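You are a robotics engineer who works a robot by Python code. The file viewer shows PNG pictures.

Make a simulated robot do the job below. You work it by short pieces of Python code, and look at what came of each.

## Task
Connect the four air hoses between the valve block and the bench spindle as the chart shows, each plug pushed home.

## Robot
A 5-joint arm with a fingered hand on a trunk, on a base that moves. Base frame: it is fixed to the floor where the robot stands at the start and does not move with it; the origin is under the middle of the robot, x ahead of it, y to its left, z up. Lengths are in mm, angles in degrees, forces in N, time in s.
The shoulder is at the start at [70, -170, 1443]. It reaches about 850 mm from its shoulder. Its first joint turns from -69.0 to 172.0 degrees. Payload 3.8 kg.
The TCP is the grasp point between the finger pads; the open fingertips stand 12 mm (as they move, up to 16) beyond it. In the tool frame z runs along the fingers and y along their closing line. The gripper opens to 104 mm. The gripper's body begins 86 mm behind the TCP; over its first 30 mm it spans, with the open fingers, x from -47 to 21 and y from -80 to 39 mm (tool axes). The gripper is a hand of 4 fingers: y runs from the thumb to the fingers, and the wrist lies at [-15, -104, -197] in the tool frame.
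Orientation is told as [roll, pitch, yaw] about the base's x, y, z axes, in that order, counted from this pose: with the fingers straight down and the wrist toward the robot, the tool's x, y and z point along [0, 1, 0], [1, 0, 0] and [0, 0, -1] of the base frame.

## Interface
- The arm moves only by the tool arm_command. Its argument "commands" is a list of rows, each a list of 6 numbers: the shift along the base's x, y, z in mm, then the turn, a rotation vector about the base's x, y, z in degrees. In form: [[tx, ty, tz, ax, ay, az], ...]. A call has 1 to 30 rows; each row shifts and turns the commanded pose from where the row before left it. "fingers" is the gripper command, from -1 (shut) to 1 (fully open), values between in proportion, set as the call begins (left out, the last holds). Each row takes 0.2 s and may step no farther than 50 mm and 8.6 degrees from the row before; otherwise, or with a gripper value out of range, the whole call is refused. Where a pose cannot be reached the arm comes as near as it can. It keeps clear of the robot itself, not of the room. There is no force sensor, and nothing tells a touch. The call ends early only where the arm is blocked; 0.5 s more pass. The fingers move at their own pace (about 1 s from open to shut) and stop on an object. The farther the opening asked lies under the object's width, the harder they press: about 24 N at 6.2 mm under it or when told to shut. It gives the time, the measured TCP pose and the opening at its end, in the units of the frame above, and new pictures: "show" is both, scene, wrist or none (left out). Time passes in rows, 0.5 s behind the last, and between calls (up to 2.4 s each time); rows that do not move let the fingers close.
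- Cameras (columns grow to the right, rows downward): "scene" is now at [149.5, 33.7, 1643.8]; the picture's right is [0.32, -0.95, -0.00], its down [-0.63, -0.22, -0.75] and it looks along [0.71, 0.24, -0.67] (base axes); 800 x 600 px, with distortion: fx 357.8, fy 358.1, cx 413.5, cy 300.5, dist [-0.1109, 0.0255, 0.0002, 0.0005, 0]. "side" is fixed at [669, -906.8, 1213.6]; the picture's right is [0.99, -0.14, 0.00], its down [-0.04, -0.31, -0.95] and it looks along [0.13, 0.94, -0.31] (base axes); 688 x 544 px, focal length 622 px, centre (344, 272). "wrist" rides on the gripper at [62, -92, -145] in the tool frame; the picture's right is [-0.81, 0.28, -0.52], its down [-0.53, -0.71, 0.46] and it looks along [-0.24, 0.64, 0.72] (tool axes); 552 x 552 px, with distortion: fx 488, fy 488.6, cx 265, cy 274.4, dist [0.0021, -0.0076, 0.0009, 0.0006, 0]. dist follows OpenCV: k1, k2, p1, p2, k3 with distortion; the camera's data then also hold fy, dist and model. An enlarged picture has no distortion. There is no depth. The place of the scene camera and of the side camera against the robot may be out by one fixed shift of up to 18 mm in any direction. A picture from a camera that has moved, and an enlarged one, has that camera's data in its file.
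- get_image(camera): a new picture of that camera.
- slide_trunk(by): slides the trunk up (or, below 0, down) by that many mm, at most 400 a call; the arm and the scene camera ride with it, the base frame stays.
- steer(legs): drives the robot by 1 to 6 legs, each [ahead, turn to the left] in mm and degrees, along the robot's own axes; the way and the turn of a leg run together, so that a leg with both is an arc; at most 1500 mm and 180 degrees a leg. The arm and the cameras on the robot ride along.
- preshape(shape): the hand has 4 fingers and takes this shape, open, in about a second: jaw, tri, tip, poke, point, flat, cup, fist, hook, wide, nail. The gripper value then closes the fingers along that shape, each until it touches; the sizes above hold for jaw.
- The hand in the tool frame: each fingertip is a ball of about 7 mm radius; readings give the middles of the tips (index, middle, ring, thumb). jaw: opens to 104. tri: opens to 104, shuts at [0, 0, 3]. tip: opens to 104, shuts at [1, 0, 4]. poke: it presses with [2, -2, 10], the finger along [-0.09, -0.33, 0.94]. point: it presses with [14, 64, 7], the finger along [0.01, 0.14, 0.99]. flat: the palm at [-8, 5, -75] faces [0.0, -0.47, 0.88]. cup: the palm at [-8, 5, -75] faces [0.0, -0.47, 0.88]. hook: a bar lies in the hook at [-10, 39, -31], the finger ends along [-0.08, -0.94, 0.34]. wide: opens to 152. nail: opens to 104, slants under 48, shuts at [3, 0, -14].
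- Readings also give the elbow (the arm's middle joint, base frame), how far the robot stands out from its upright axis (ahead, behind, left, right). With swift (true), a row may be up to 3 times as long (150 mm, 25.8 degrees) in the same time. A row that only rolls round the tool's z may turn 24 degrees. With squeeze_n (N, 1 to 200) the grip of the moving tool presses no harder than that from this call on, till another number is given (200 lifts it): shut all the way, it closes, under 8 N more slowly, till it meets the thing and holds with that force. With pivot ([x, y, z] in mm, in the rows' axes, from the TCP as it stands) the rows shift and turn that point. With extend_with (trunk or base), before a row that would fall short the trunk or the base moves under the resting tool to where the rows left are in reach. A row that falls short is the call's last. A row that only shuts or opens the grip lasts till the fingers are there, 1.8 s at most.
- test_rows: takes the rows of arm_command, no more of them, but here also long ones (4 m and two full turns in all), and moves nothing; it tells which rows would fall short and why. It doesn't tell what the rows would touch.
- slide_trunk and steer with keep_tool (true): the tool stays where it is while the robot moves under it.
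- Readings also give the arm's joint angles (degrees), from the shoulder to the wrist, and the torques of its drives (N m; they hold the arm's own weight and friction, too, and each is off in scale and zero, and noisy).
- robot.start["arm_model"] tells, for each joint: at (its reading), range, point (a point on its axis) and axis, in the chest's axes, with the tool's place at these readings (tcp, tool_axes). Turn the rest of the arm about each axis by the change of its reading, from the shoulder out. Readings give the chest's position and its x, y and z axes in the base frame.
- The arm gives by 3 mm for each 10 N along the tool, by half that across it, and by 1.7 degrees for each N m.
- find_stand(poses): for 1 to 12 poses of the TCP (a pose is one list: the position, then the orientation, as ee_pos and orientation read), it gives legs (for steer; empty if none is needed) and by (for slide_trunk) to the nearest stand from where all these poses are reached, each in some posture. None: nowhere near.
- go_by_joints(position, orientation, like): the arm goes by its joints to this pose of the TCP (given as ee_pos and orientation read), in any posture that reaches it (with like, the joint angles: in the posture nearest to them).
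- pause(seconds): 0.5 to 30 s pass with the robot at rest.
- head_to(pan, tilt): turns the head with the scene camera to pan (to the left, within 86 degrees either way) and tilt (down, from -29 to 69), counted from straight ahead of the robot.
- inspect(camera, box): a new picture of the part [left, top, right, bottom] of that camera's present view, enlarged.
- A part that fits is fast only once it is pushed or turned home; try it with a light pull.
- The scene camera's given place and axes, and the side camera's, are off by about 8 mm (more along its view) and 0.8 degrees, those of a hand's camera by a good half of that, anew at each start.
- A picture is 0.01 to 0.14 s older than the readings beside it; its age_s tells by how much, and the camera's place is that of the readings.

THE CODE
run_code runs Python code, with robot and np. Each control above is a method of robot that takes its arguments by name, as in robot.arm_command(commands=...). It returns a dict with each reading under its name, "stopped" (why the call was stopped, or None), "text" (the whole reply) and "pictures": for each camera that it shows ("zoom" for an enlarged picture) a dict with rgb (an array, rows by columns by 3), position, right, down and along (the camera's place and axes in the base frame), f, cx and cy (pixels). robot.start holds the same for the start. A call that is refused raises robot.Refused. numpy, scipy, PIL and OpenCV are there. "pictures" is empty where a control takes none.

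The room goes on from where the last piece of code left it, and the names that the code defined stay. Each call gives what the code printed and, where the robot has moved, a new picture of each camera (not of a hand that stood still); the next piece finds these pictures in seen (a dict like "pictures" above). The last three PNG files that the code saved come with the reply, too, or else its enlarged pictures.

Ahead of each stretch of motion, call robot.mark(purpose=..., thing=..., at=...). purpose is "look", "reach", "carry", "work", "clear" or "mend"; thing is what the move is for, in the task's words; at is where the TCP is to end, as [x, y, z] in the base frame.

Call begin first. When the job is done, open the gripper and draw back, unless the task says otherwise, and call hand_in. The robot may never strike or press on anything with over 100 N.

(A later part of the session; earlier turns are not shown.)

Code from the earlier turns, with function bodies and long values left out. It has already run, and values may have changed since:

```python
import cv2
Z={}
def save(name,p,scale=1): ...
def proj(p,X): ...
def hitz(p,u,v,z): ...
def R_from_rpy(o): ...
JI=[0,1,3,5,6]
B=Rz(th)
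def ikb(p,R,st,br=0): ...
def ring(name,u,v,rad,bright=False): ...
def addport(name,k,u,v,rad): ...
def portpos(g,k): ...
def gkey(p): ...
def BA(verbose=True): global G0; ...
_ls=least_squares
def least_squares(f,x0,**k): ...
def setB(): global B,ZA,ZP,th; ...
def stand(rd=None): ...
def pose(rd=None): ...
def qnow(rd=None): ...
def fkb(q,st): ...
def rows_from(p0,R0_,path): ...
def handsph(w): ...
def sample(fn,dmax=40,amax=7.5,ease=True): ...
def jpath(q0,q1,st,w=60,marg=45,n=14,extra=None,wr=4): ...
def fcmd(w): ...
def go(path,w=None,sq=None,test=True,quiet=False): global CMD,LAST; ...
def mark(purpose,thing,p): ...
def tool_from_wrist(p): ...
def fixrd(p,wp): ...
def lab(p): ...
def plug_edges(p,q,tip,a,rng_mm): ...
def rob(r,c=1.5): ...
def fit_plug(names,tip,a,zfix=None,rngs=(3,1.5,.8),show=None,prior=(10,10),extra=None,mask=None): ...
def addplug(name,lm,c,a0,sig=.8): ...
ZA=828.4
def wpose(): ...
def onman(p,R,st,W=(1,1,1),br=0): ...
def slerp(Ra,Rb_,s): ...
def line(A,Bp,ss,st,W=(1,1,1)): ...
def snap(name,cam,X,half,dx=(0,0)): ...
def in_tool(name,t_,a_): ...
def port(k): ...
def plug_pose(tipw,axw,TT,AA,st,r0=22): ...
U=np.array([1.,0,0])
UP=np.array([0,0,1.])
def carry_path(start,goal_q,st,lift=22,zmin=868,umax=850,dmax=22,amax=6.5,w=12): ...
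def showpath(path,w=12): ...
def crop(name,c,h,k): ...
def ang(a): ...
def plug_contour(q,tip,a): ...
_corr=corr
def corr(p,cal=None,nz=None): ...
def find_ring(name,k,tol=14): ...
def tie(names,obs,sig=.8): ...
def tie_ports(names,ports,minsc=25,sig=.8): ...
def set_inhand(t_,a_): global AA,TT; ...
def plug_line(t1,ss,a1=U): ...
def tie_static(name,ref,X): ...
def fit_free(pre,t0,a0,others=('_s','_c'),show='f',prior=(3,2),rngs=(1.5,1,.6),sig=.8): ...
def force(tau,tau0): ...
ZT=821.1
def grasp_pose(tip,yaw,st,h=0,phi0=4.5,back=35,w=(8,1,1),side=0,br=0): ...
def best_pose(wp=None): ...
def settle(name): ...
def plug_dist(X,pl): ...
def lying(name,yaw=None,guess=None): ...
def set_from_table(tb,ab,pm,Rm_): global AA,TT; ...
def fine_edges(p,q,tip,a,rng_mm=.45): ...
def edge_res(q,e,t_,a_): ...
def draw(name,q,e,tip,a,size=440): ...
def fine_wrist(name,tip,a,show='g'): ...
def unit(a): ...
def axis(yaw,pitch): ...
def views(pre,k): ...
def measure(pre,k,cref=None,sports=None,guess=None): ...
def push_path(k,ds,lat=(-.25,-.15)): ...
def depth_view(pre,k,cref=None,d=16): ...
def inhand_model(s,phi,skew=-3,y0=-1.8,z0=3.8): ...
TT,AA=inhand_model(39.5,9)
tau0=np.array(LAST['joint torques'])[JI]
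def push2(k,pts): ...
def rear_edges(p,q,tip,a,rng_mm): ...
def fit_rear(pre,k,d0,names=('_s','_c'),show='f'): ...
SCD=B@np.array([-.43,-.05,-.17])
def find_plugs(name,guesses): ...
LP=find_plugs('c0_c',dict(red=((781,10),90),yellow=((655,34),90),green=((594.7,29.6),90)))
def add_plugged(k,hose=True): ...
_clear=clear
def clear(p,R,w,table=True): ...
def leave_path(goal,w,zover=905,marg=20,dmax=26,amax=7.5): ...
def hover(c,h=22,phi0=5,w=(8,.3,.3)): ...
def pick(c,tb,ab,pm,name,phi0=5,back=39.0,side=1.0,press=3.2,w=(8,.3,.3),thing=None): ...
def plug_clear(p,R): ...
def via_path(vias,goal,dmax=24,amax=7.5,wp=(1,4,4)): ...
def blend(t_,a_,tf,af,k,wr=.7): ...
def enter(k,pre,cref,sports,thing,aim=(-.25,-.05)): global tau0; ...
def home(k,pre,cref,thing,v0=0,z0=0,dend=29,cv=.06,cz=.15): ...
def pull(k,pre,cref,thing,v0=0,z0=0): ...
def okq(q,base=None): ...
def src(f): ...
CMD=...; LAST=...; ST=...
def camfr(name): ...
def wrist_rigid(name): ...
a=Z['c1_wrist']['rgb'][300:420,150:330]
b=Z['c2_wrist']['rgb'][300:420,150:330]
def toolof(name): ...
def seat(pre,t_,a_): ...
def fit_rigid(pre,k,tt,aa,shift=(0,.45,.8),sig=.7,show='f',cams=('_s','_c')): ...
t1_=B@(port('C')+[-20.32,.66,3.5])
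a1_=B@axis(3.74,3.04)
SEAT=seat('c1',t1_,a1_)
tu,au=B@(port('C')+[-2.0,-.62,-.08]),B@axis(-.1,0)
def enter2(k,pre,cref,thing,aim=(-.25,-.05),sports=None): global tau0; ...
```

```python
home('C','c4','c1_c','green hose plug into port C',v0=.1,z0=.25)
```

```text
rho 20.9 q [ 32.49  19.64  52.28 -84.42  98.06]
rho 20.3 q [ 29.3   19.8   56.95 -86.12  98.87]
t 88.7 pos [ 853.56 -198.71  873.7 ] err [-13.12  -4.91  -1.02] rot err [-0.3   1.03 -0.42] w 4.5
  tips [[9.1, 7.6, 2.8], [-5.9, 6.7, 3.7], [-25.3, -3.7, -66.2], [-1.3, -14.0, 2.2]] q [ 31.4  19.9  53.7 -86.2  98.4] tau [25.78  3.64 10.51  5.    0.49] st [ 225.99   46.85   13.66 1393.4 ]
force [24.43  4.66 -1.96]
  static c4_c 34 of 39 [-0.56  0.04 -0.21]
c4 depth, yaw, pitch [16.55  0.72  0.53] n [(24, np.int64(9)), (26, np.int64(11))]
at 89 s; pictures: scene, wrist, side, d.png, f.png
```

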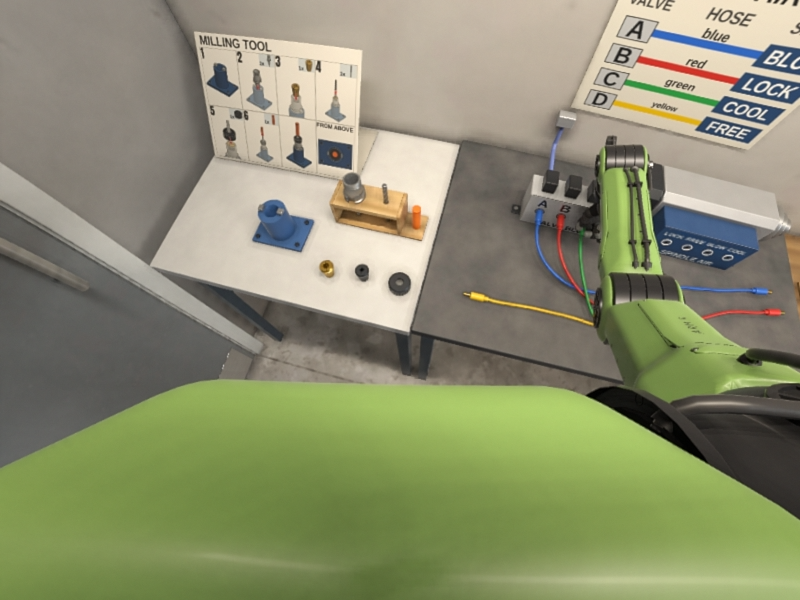

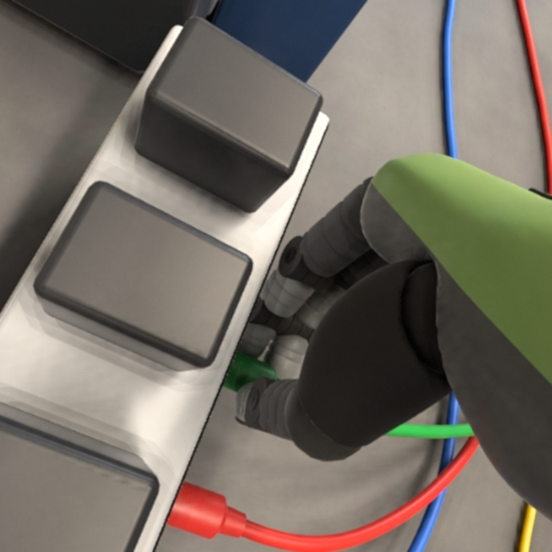

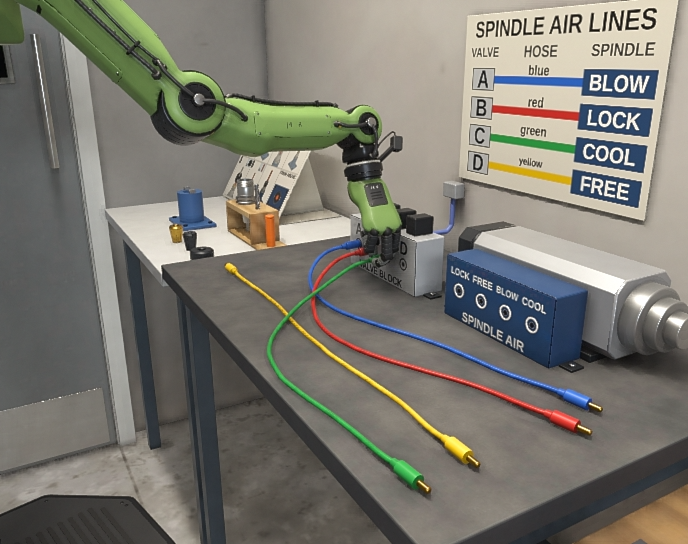

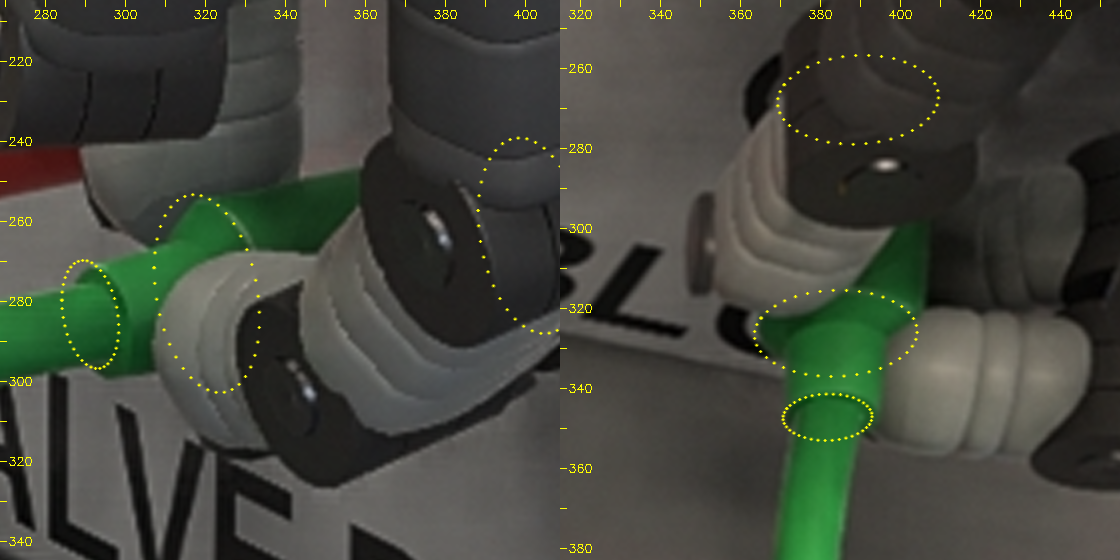

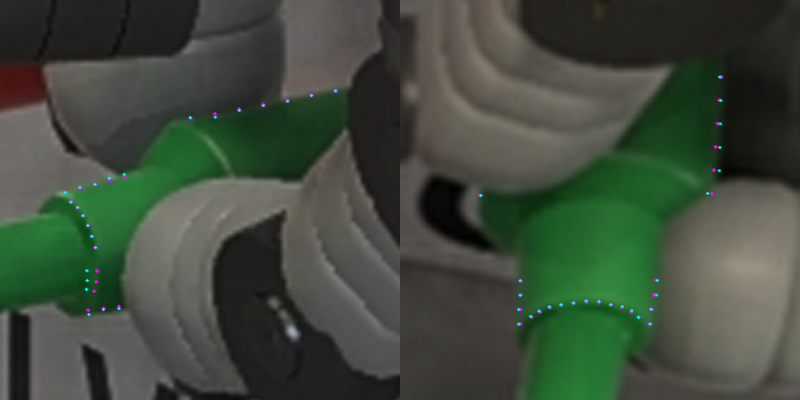

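```python
pull('C','c5','c1_c','green hose plug in port C',z0=.1)
```

```text
rho 20.1 q [ 28.58  19.86  58.1  -86.6   99.05]
t 90.3 pos [ 853.4  -197.47  876.9 ] err [ 2.73 -2.14  5.35] rot err [-0.11 -0.25 -0.41] w 3.8
  tips [[8.3, 8.9, 4.9], [-8.8, 6.9, 5.0], [-25.3, -3.7, -66.2], [-0.4, -13.8, 2.7]] q [ 28.8  20.1  58.5 -87.   99.4] tau [11.47  3.44  4.36 -0.72 -0.26] st [ 230.11   46.4    13.71 1394.  ]
force [-2.15  2.9  -2.09]
  static c5_c 39 of 40 [-0.49  0.03 -0.18]
c5 depth, yaw, pitch [16.27 -1.36  0.77] n [(16, np.int64(7)), (26, np.int64(11))]
at 90 s; pictures: scene, wrist, side, d.png, f.png
```

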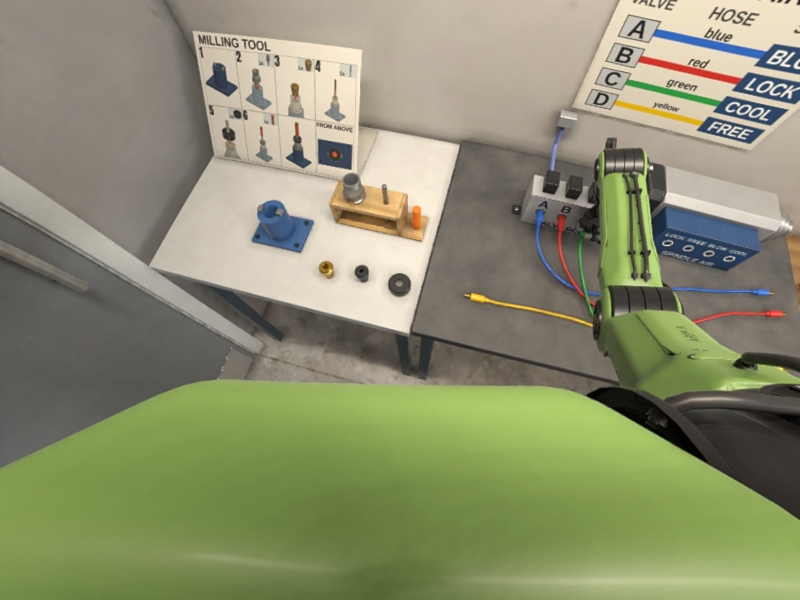

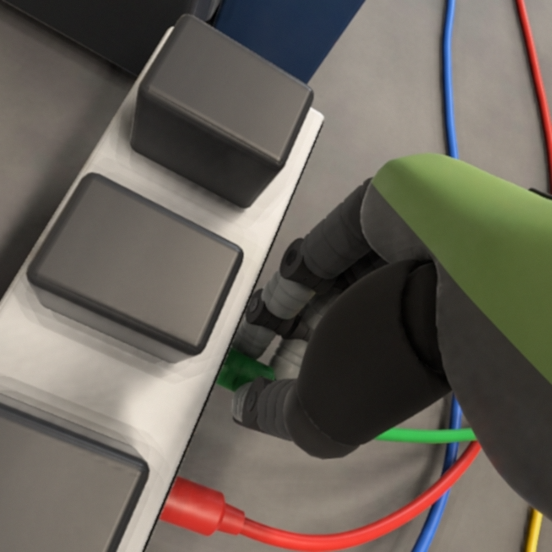

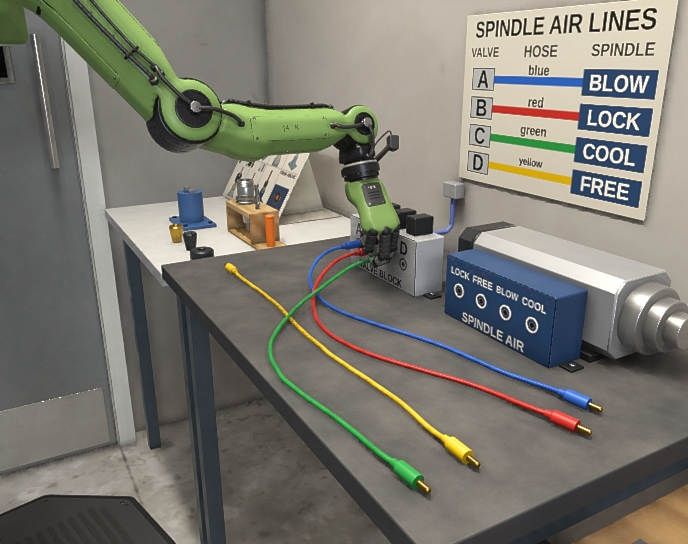

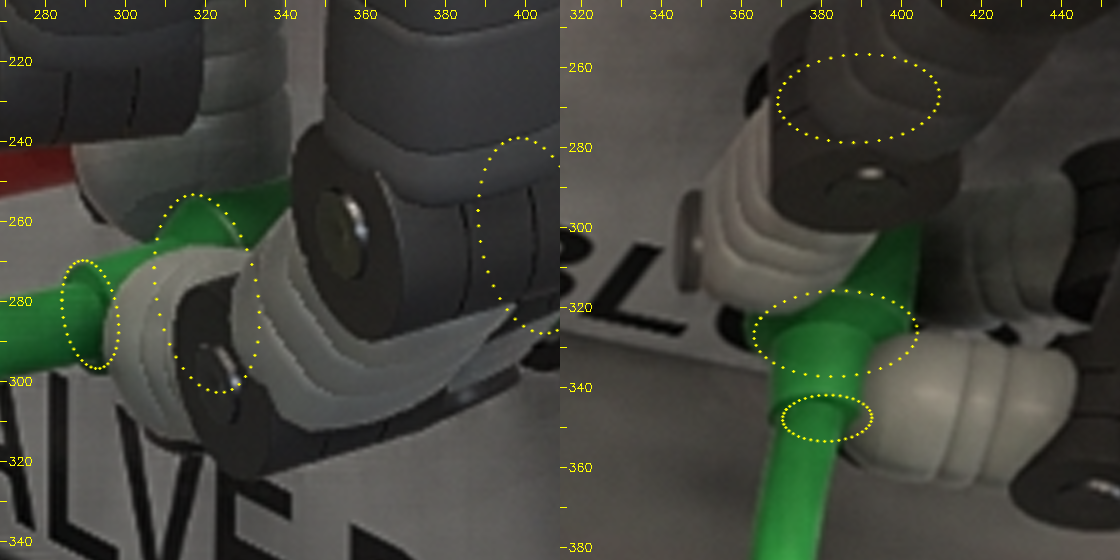

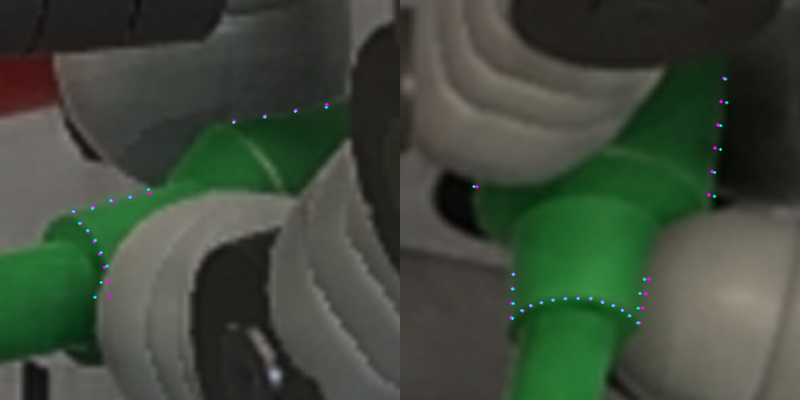

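```python
add_plugged('C')
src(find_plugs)
print(LP)
find_plugs('y0',{'yellow':((655,33.7),90.5)})
print(LP['yellow'])
```

```text
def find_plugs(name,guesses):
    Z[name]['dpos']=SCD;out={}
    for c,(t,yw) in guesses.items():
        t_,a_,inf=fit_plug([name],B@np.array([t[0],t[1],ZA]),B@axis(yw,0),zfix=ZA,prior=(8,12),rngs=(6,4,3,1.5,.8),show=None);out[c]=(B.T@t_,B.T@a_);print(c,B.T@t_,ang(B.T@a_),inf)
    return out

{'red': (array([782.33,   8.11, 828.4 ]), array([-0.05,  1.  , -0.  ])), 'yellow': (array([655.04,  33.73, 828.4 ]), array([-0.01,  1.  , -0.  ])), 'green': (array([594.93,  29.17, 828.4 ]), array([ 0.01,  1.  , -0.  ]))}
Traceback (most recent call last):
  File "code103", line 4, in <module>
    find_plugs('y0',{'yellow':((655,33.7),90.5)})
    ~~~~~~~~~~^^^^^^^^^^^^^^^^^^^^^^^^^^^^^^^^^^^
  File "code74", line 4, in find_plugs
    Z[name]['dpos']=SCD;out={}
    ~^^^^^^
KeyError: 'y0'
at 90 s; pictures: none, as the robot has not moved
```

```python
print(B.T@SCD,B.T@Z['c5_c']['dpos'])
snap('y0','scene',np.array([655,10,ZA]),60)
LP.update(find_plugs('y0',{'yellow':((655,33.7),90.5)}))
H=hover('yellow',h=22,phi0=6)
pth=leave_path(H,28)
print(robot.test_rows(commands=rows_from(*CMD,pth))['text'])
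print([ikb(*a,ST)[0] for a in pth[-3:]])
```

```text
[-0.43 -0.05 -0.17] [-0.49  0.03 -0.18]
yellow [654.93  33.63 828.4 ] [90.49 -0.  ] {'n': [67], 'med': 0.1, 'pin': 0.07, 'body': -0.08, 'rim': 0.08, 'tip': -0.13}
yellow [655.31  -6.07 855.02] [4.68 6.01 0.  ] [-15.68   0.59 109.72 -56.64  10.88]
19 clear [4, 5, 7, 12, 15, 18, 22, 25, 30, 29, 29, 30, 28, 28, 33, 42, 39, 28, 21] z [872, 874, 884, 896, 901, 908, 912, 914, 914, 913, 911, 908, 904, 899, 893, 884, 874, 861, 854]
every row is in reach
fingertips at the last pose, as now bent (base frame): [[617.0, 246.0, 852.0], [624.0, 229.0, 852.0], [624.0, 203.0, 919.0], [601.0, 228.0, 853.0]]
[array([-12.3 ,   4.94, 110.62, -62.06,  23.26]), array([-14.51,   2.07, 109.98, -58.22,  14.99]), array([-15.48,   0.67, 109.44, -56.57,  10.94])]
at 90 s; pictures: scene, wrist, side, 531_zoom.png
```

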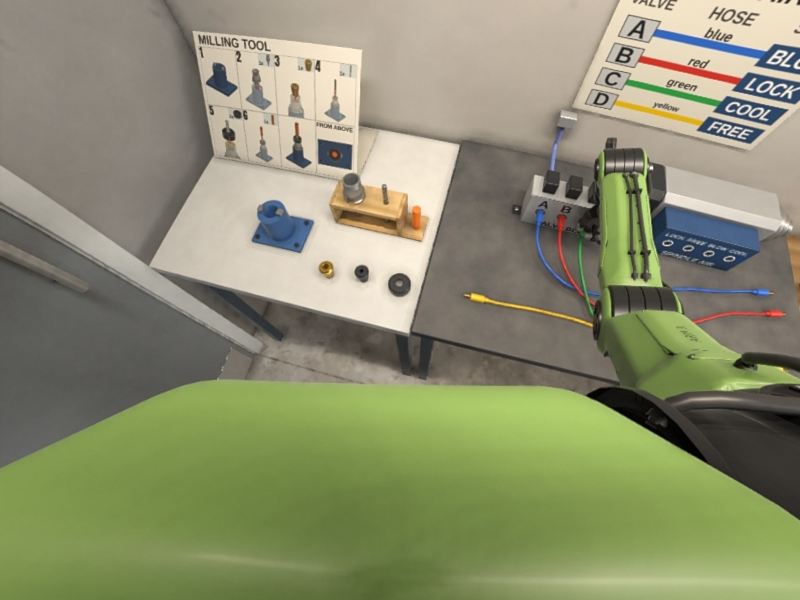

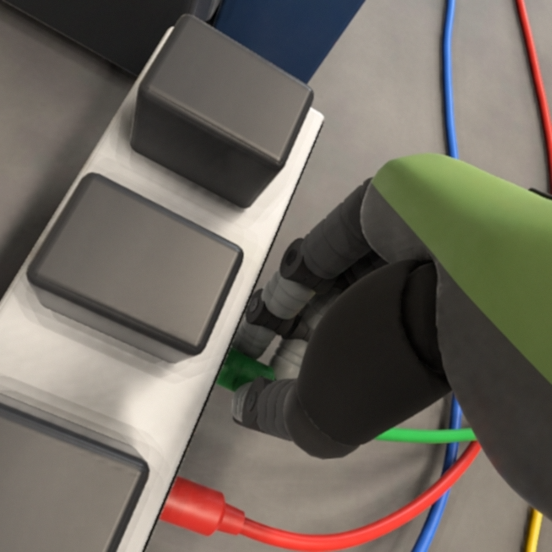

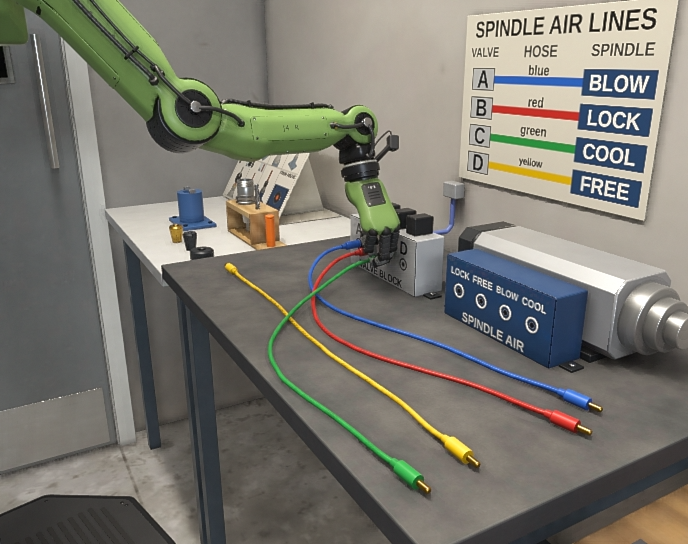

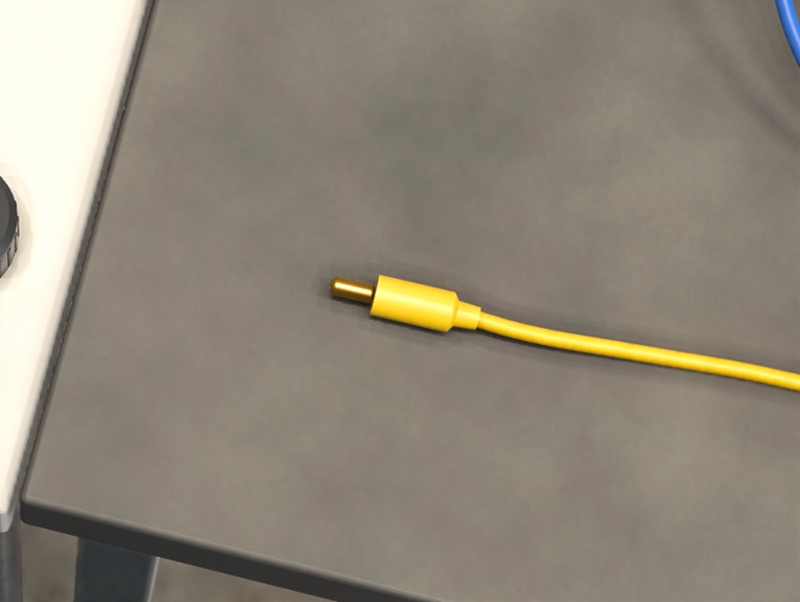

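```python
mark('reach','yellow hose plug',H[0]-22*UP)
go(pth,w=30)
snap('y1','wrist',LP['yellow'][0]-22*LP['yellow'][1],42)
tb2,ab,pm,Rm_=lying('y1',guess=LP['yellow'])
```

```text
t 95.2 pos [657.46  -7.02 856.4 ] err [ 0.86 -0.65  1.98] rot err [ 0.34 -0.07 -0.44] w 32.1
  tips [[9.1, 22.0, 4.9], [-9.8, 22.0, 3.1], [-25.3, -6.5, -55.2], [-0.4, -23.0, 2.6]] q [-15.5   0.9 109.8 -56.7  11.6] tau [ 4.17 -0.06  6.42  0.6   0.04] st [ 230.79   47.86   13.69 1394.5 ]
plug [653.36  34.12 828.4 ] [90.72 -0.01] {'n': [59], 'med': 0.1, 'pin': 0.01, 'body': -0.11, 'rim': 0.24, 'tip': -0.15}
hand [656.84  -7.04 856.17] off [ 0.23 -0.67  1.75] | in hand: skew 4.0 at x=0 [ 0.   -2.82 27.92] s 38.4
at 95 s; pictures: scene, wrist, side, f.png
```

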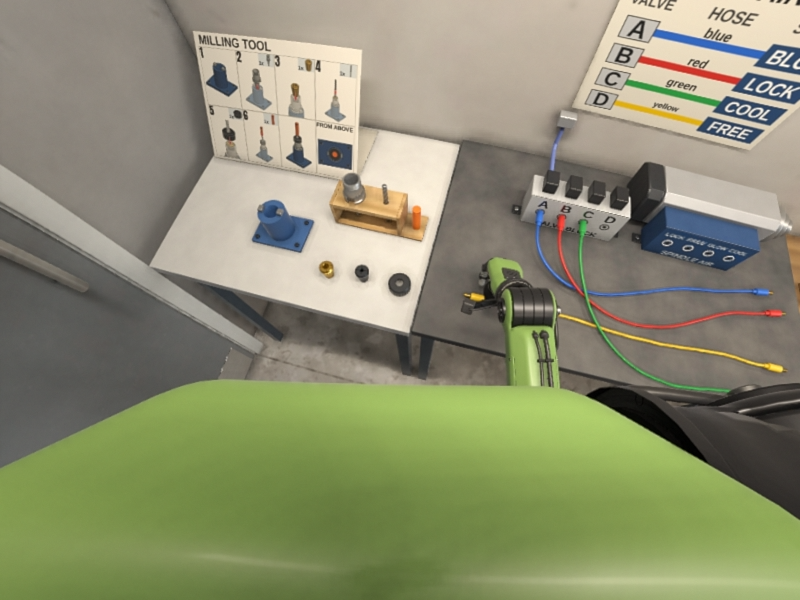

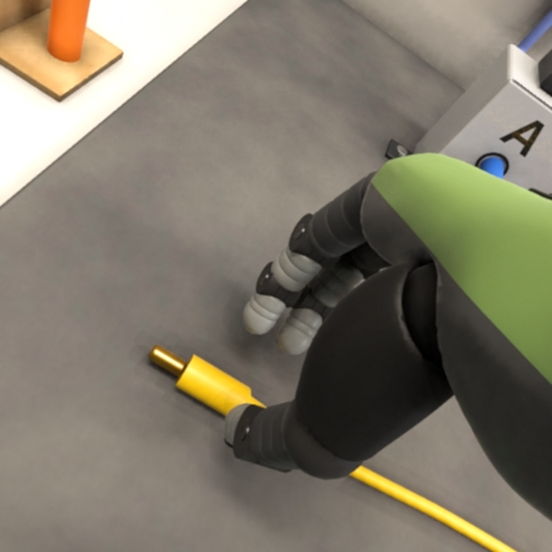

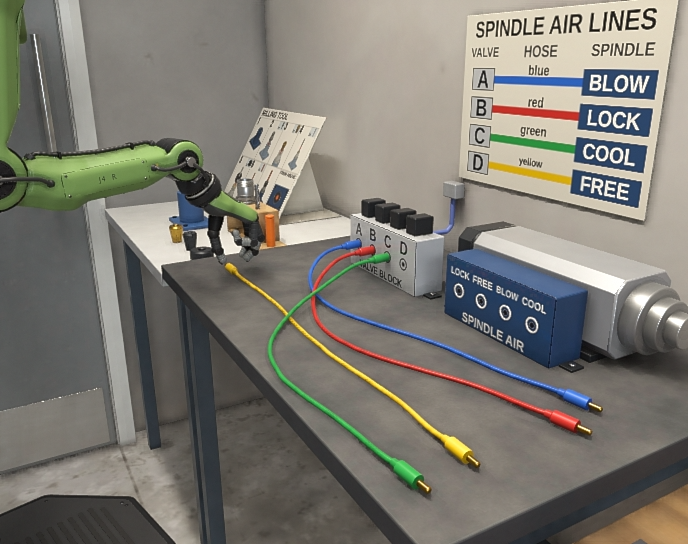

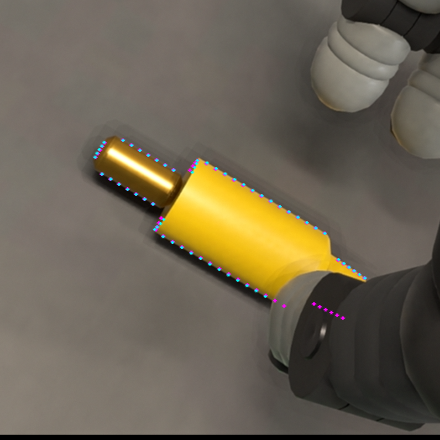

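```python
tb2=np.array([654.1,33.9,ZA])
tb,ab,pm,Rm_=pick('yellow',tb2,axis(90.6,0),pm,'y2',phi0=6,back=39.5,side=1.2,press=3.8)
```

```text
grasp [655.75  -5.98 833.02] [4.6  6.01 0.  ]
t 97.5 pos [657.74  -6.59 831.9 ] err [ 2.22 -1.28  3.68] rot err [ 0.29 -0.49 -0.53] w 8.5
  tips [[8.8, 11.6, 4.5], [-9.4, 9.5, 4.1], [-25.3, -6.5, -55.2], [0.6, -16.6, 3.3]] q [-15.4   0.8 104.8 -51.5  11.5] tau [ 1.42  0.04  4.24 -0.12 -0.06] st [ 230.38   47.91   13.69 1394.6 ]
plug [653.06  35.18 828.4 ] [92.67 -0.  ] {'n': [55], 'med': 0.06, 'pin': 0.05, 'body': -0.05, 'rim': 0.33, 'tip': -0.05}
hand [657.05  -5.45 832.08] off [ 1.53 -0.14  3.86] | in hand: skew 2.1 at x=0 [ 0.   -2.12  3.69] s 40.5
at 98 s; pictures: scene, wrist, side, f.png
```

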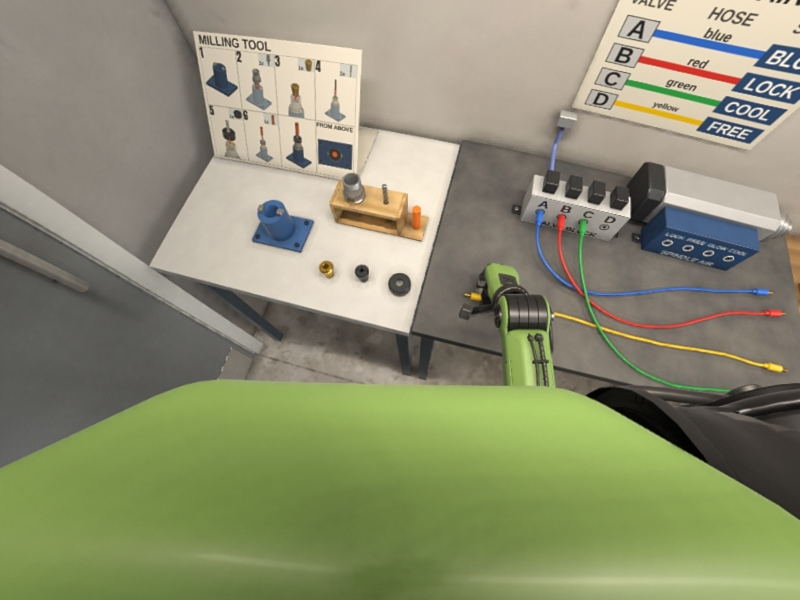

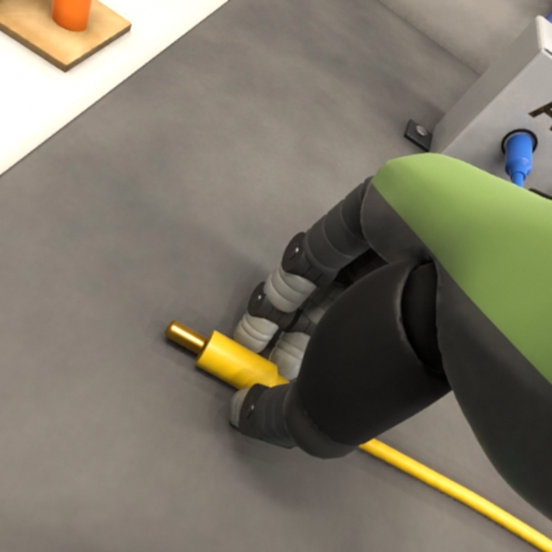

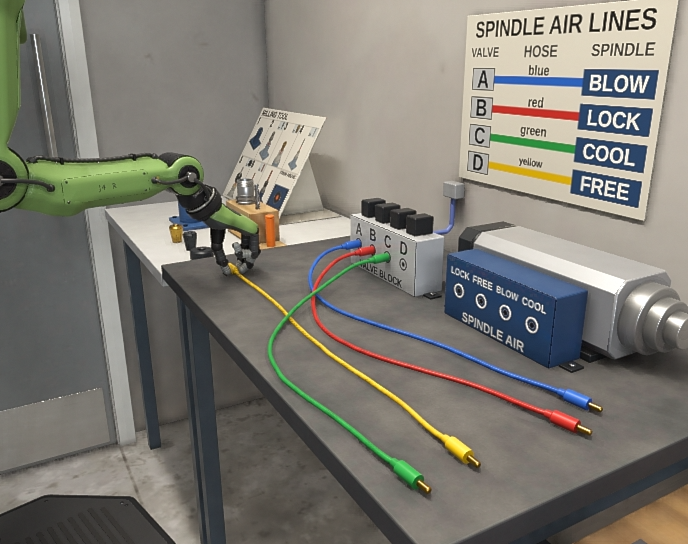

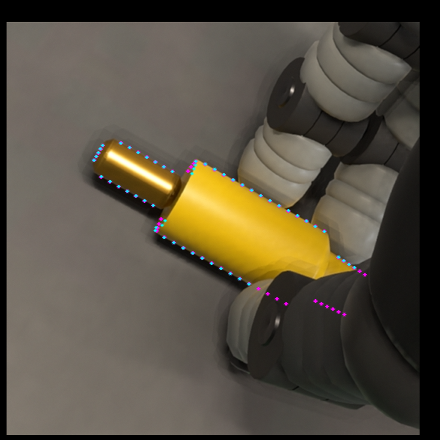

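```python
set_from_table(tb,ab,pm,Rm_);print(TT,AA)
OFF=np.array([-.3,-1.,1.6])
pp,Rp,rho,qp=plug_pose(port('D')-22*U-OFF,U,TT,AA,ST);print(pp,rho,qp)
c0=CMD[0]
path=via_path([(c0+[2,0,12],92),(c0+[22,2,46],84),((742,-28,903),52),((796,-110,910),16),((812,-190,909),2),((816,-234,898),0)],(pp,Rp))
print(robot.test_rows(commands=rows_from(*CMD,path))['text'])
```

```text
[40.18 -0.63  8.14] [0.99 0.04 0.11]
[ 816.09 -245.21  872.21] 13.968893904711646 [ 18.01  24.75  70.95 -86.51  97.28]
[657.43  -5.25 839.82] [92.24  0.17] 6 73 [-14.89   0.6  106.21 -54.46  11.9 ]
[666.31  -4.17 860.28] [88.97  0.7 ] 25 72 [-10.61   0.97 108.42 -66.24  15.74]
[676.55  -3.25 873.34] [84.85  0.62] 37 73 [ -5.28   1.36 107.57 -76.69  20.15]
[688.74  -4.61 882.31] [79.34  0.34] 45 73 [ -0.52   2.07 105.3  -83.94  25.83]
[702.99  -8.7  889.94] [72.61  0.16] 52 72 [  3.17   3.12 103.02 -88.32  32.6 ]
[717.45 -14.48 895.97] [65.48  0.09] 57 70 [  6.02   4.28 100.91 -91.    39.65]
[731.41 -21.43 900.51] [58.22  0.05] 50 67 [  8.36   5.45  98.87 -92.77  46.71]
[744.36 -29.53 903.45] [50.92  0.03] 43 63 [ 10.28   6.62  96.87 -93.97  53.73]
[756.45 -40.51 905.52] [43.59  0.02] 38 57 [ 11.8    7.97  95.08 -94.78  60.71]
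[767.93 -54.56 907.28] [36.25  0.02] 34 49 [ 13.07   9.52  93.4  -95.41  67.59]
[778.84 -71.43 908.71] [28.91  0.02] 27 40 [ 14.22  11.23  91.67 -95.96  74.34]
[789.07 -91.49 909.74] [21.63  0.02] 23 29 [ 15.3   13.12  89.77 -96.43  80.89]
[ 797.28 -113.48  910.07] [15.25  0.02] 28 28 [ 16.16  15.09  87.87 -96.72  86.43]
[ 803.2  -136.22  909.96] [10.    0.02] 21 29 [ 16.77  17.04  86.09 -96.84  90.82]
[ 807.73 -159.27  909.7 ] [5.72 0.03] 29 27 [ 17.3   18.97  84.26 -96.78  94.19]
[ 811.25 -182.5   909.28] [2.69 0.03] 21 26 [ 17.71  20.88  82.4  -96.37  96.29]
[ 813.97 -205.74  907.48] [1.1  0.03] 26 23 [ 17.92  22.76  80.38 -95.25  97.04]
[ 815.97 -228.3   901.3 ] [0.12 0.03] 26 21 [ 18.02  24.4   77.6  -93.06  97.31]
[ 816.29 -242.5   883.73] [0.01 0.03] 25 20 [ 17.92  24.95  73.44 -88.9   97.25]
[ 816.09 -245.21  872.21] [-0.  0.] 26 21 [ 18.01  24.75  70.95 -86.51  97.28]
every row is in reach
fingertips at the last pose, as now bent (base frame): [[863.0, 64.0, 868.0], [845.0, 59.0, 867.0], [823.0, 52.0, 926.0], [843.0, 86.0, 875.0]]
at 98 s; pictures: scene, wrist, side
```

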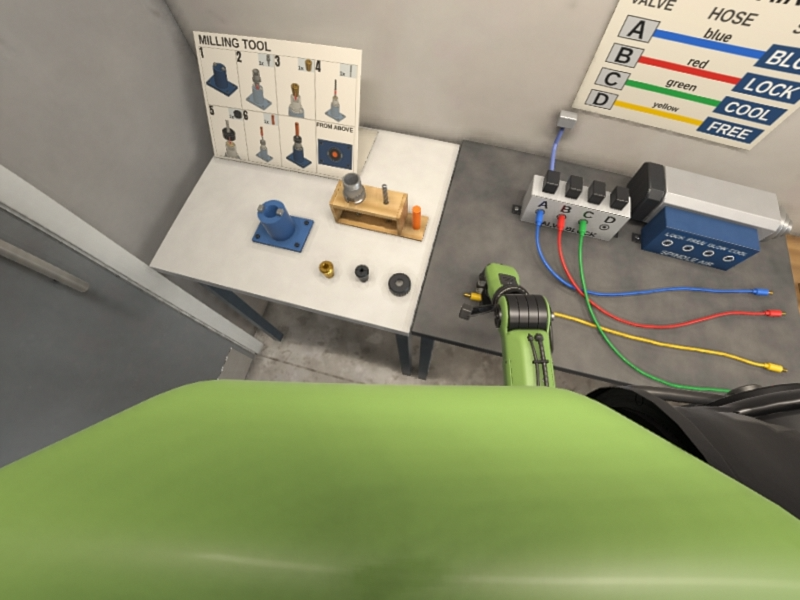

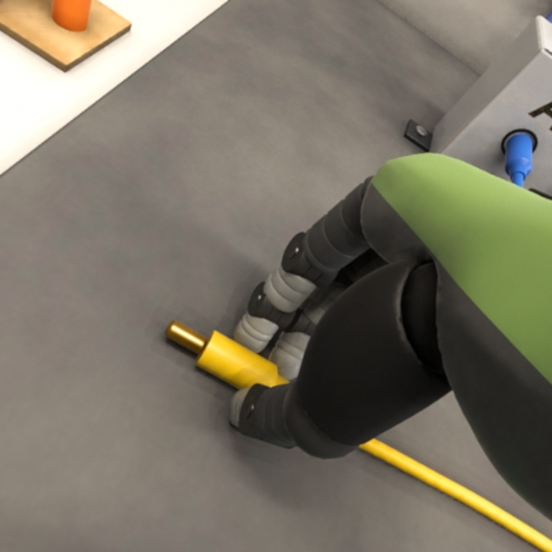

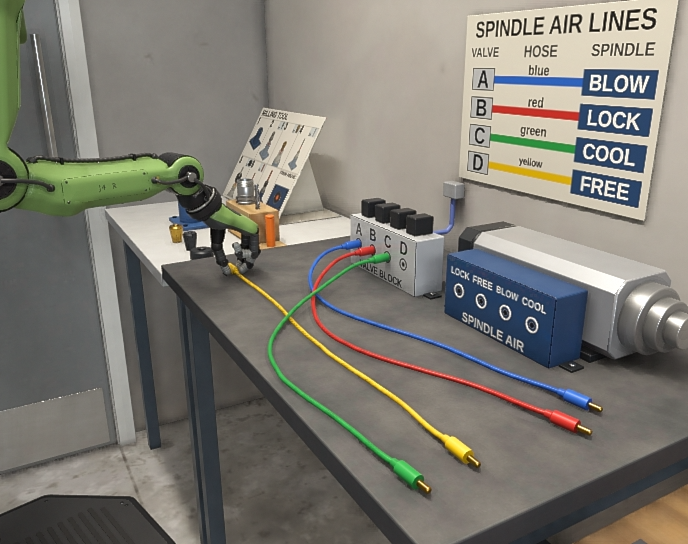

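```python
mark('carry','yellow hose plug to port D',pp)
r=go(path[:16])
```

```text
t 101.3 pos [ 811.77 -183.65  910.4 ] err [ 0.52 -1.15  1.12] rot err [-0.1  -0.37 -0.22] w 8.2
  tips [[8.8, 10.6, 3.9], [-8.8, 7.5, 3.4], [-25.7, -5.1, -66.4], [0.3, -12.8, 3.1]] q [ 17.5  21.1  83.  -96.6  96.5] tau [11.92  6.45  5.54  0.19 -0.06] st [ 230.87   47.5    13.69 1394.5 ]
at 101 s; pictures: scene, wrist, side
```

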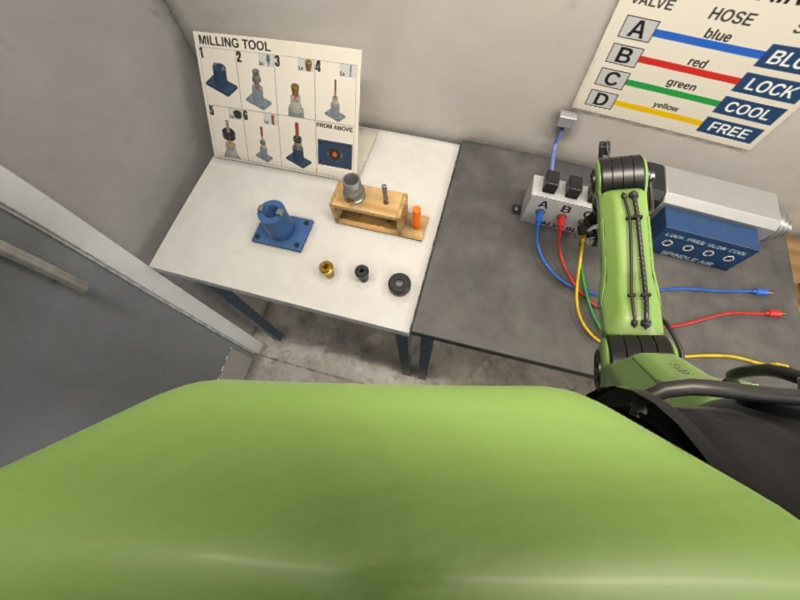

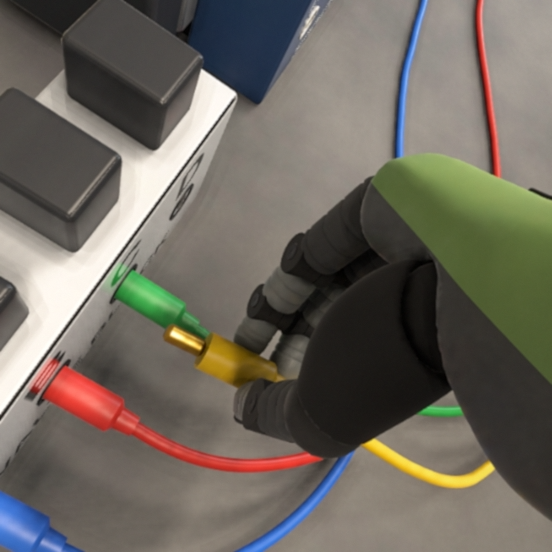

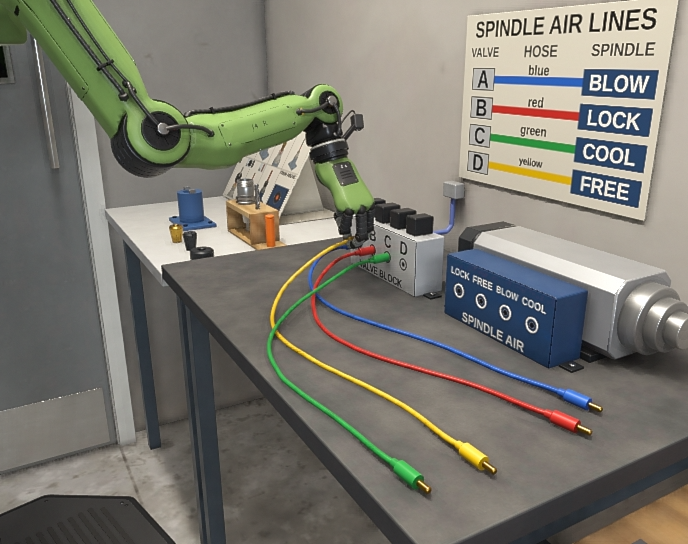

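```python
SDP=B@np.array([-.03,.19,.46])
def rplugs(name,gs,X=None,half=110):
    X=np.mean([g[0] for g in gs.values()],0) if X is None else X
    snap(name,'side',np.array([X[0],X[1]+25,ZA]),half);Z[name]['dpos']=SDP;out={}
    for c,(t,yw) in gs.items():
        t_,a_,inf=fit_plug([name],B@np.array([t[0],t[1],ZA]),B@axis(yw,0),zfix=ZA,prior=(10,15),rngs=(6,4,3,1.5,.8),show='f');out[c]=(B.T@t_,B.T@a_);print(c,B.T@t_,ang(B.T@a_),inf)
    return out
p=dict(robot.get_image(camera='side')['pictures']['side']);p['cam']='side';p['dpos']=SDP;q=corr(p)
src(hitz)
for nm,uv in dict(ytip=(495,472),yrear=(461,445),gtip=(430,492),rtip=(591,433),btip=(602,410)).items(): print(nm,B.T@hitz(q,uv,ZA))
for uv in [(380,543),(450,510),(520,476),(600,438),(680,400)]: print(uv,B.T@hitz(q,uv,ZT))
snap('e0','side',np.array([660,-720,ZA]),90)
```

```text
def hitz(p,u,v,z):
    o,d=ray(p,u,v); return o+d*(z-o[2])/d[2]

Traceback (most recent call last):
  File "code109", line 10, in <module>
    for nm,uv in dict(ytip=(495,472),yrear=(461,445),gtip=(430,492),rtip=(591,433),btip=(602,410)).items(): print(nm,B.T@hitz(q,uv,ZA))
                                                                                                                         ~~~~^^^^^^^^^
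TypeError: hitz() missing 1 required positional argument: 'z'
at 104 s; pictures: none, as the robot has not moved
```

```python
for nm,uv in dict(ytip=(495,472),yrear=(461,445),gtip=(430,492),rtip=(591,433),btip=(602,410)).items(): print(nm,B.T@hitz(q,*uv,ZA))
snap('e0','side',np.array([660,-720,ZA]),110);Z['e0']['dpos']=SDP
qq=corr(Z['e0']);im=Z['e0']['rgb'].copy()
for v_ in(-748,-760,-780,-800):
    for u_ in range(560,800,10):
        uv=proj(qq,B@np.array([u_,v_,ZT]))[0];cv2.circle(im,tuple(np.round(uv).astype(int)),1,(255,255,0),-1)
save('d',im)
```

```text
ytip [ 666.14 -712.3   828.4 ]
yrear [ 666.31 -661.4   828.4 ]
gtip [ 594.46 -705.25  828.4 ]
rtip [ 799.46 -712.16  828.4 ]
btip [ 847.39 -686.75  828.4 ]
at 106 s; pictures: d.png
```

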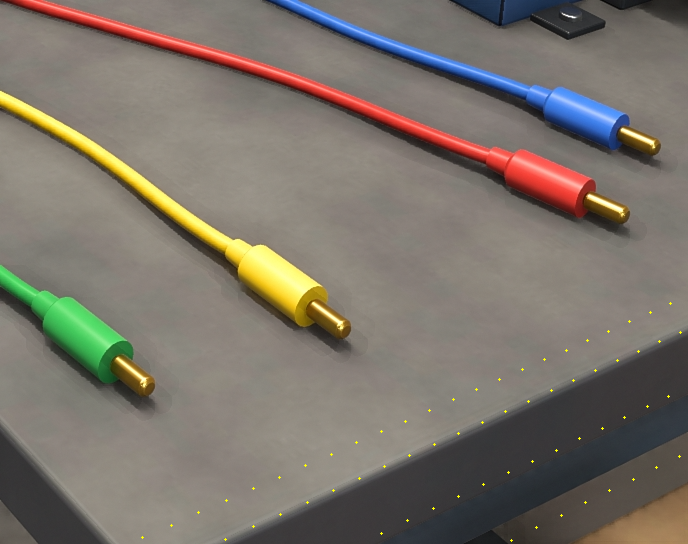

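```python
r=go(path[16:])
views('d1','D')
t_,a_,tf,af=measure('d1','D',sports=None)
```

```text
t 106.9 pos [ 817.55 -247.29  873.8 ] err [ 1.46 -2.08  1.59] rot err [-0.19 -0.05 -0.28] w 8.0
  tips [[8.8, 10.6, 3.9], [-10.1, 7.9, 3.2], [-26.1, -4.0, -66.3], [0.3, -12.8, 3.1]] q [ 18.   25.   71.3 -86.9  97.3] tau [10.84  7.94  5.61 -0.02  0.01] st [ 230.88   47.82   13.69 1394.5 ]
   d1_c D 115 [-0.48 -1.74]
  tie [-0.53 -0.34 -0.26] [0.1 0.2]
  n [52, 10, 17] wrist shift [-0.95 -0.52  0.51] sd [0.24 0.17 0.38 0.22 0.52]
three views [-22.47  -0.54   7.24] [ 0.5  13.55]
  fine n 97 med 0.021 sd [0.01 0.08 0.24 0.07 0.13]
rim fit     [-22.35  -0.01   8.5 ] [ 0.94 13.87]
in hand [40.99 -2.58  1.85] [ 0.99 -0.03 -0.12] at x=0 [ 0.   -1.29  6.65]
at 109 s; pictures: scene, wrist, side, f.png, g.png
```

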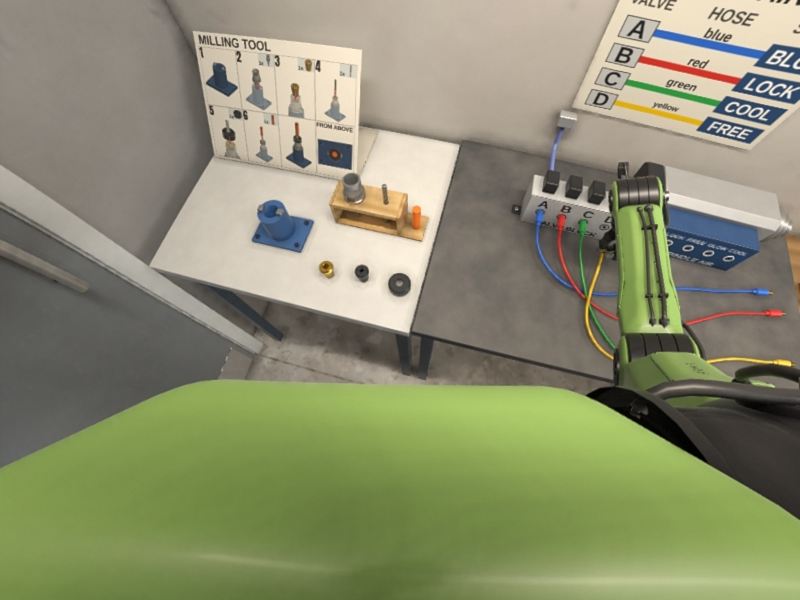

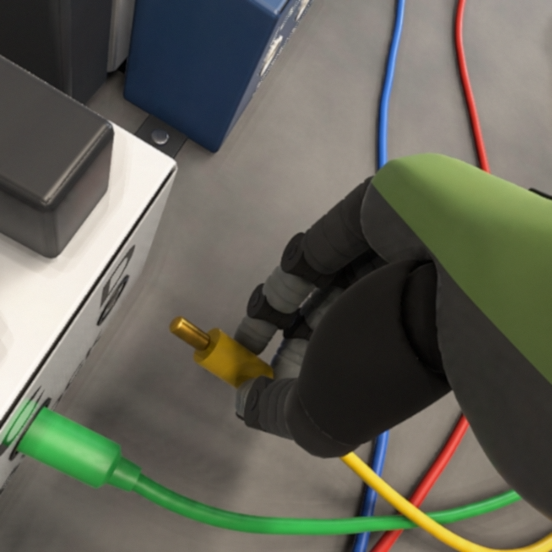

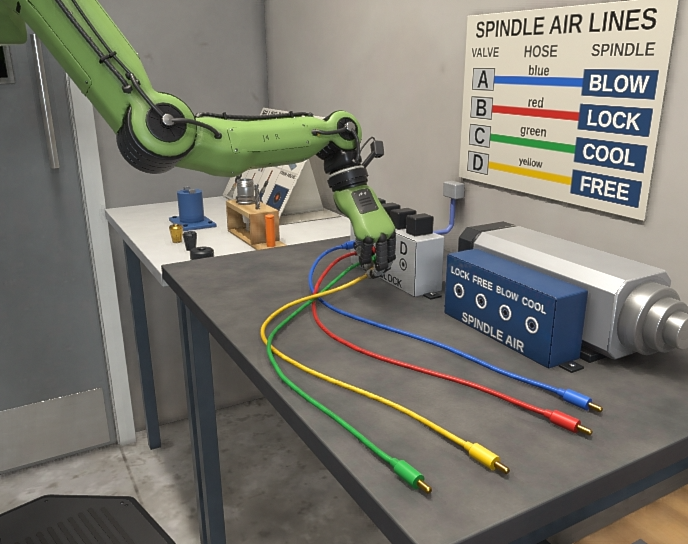

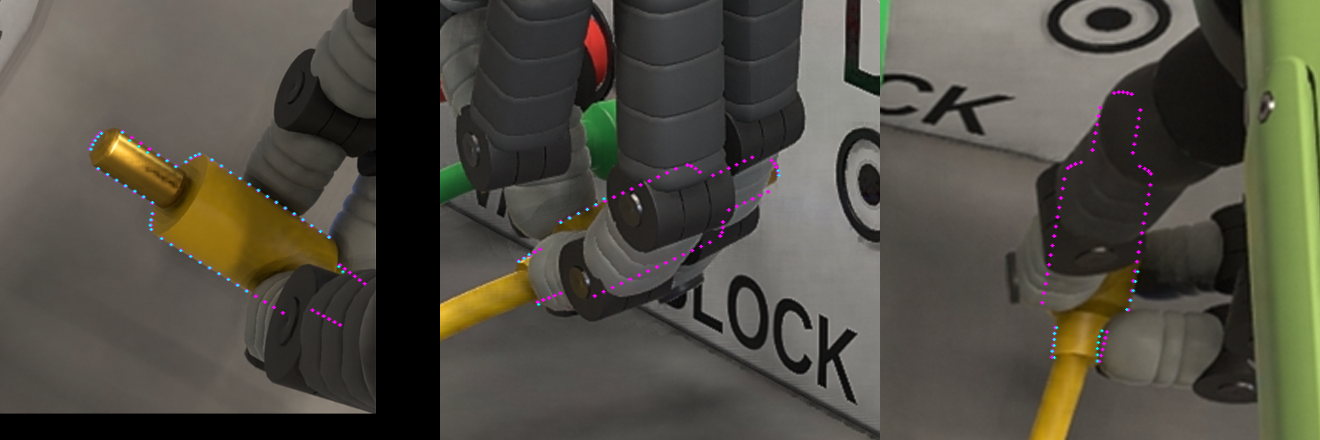

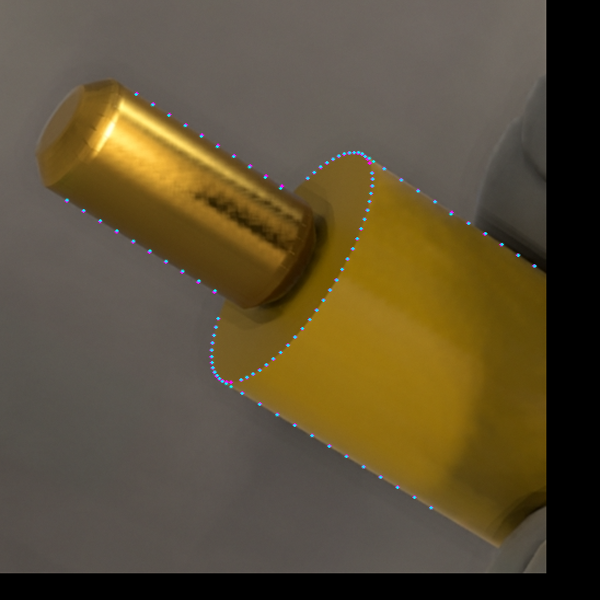

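```python
p=dict(robot.get_image(camera='wrist')['pictures']['wrist'])
a=Z['d1_wrist']['rgb'][300:420,150:330];b=p['rgb'][300:420,150:330]
save('d',cv2.resize(np.vstack([a,b]),None,fx=3,fy=3,interpolation=cv2.INTER_CUBIC))
SEAT=seat('d1',tf,af);print(SEAT)
TT0,AA0=TT.copy(),AA.copy()
tu,au=blend(t_,a_,tf,af,'D');set_inhand(tu,au)
for d in(-22,-2,4,10,16):
    p_,R_,r0,q_=plug_pose(port('D')+[d,0,0],U,TT,AA,ST,15);print(d,p_,round(r0,1),q_,'clear',round(clear(p_,R_,10),1),'boxes only',round(_clear(p_,R_,10,True),1), ang(R_[:,0]))
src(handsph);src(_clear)
```

```text
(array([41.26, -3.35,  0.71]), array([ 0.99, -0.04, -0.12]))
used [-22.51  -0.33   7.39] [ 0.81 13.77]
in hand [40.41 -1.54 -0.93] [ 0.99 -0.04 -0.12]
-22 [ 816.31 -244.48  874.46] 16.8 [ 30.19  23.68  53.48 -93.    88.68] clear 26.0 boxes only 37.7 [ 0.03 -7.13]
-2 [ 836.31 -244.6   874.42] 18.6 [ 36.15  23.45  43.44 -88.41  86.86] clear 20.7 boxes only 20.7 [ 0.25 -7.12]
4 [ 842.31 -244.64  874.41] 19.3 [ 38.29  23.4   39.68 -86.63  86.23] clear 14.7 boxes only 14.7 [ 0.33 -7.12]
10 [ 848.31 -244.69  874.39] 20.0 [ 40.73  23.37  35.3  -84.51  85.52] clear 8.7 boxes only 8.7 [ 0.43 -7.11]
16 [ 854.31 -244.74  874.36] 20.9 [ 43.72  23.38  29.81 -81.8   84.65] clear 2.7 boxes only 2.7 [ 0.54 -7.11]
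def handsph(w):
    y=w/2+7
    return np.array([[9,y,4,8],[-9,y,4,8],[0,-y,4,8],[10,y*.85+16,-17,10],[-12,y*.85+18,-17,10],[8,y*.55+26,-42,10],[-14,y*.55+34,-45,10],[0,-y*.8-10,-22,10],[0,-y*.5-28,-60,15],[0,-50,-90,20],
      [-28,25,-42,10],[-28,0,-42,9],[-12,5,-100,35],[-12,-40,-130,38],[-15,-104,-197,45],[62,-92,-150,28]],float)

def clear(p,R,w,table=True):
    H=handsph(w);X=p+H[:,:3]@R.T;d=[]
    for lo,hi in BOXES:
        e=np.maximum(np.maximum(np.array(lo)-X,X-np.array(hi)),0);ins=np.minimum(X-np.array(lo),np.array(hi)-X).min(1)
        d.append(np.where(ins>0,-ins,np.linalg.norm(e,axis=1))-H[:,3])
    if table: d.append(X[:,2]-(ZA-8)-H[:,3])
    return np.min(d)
at 109 s; pictures: d.png
```

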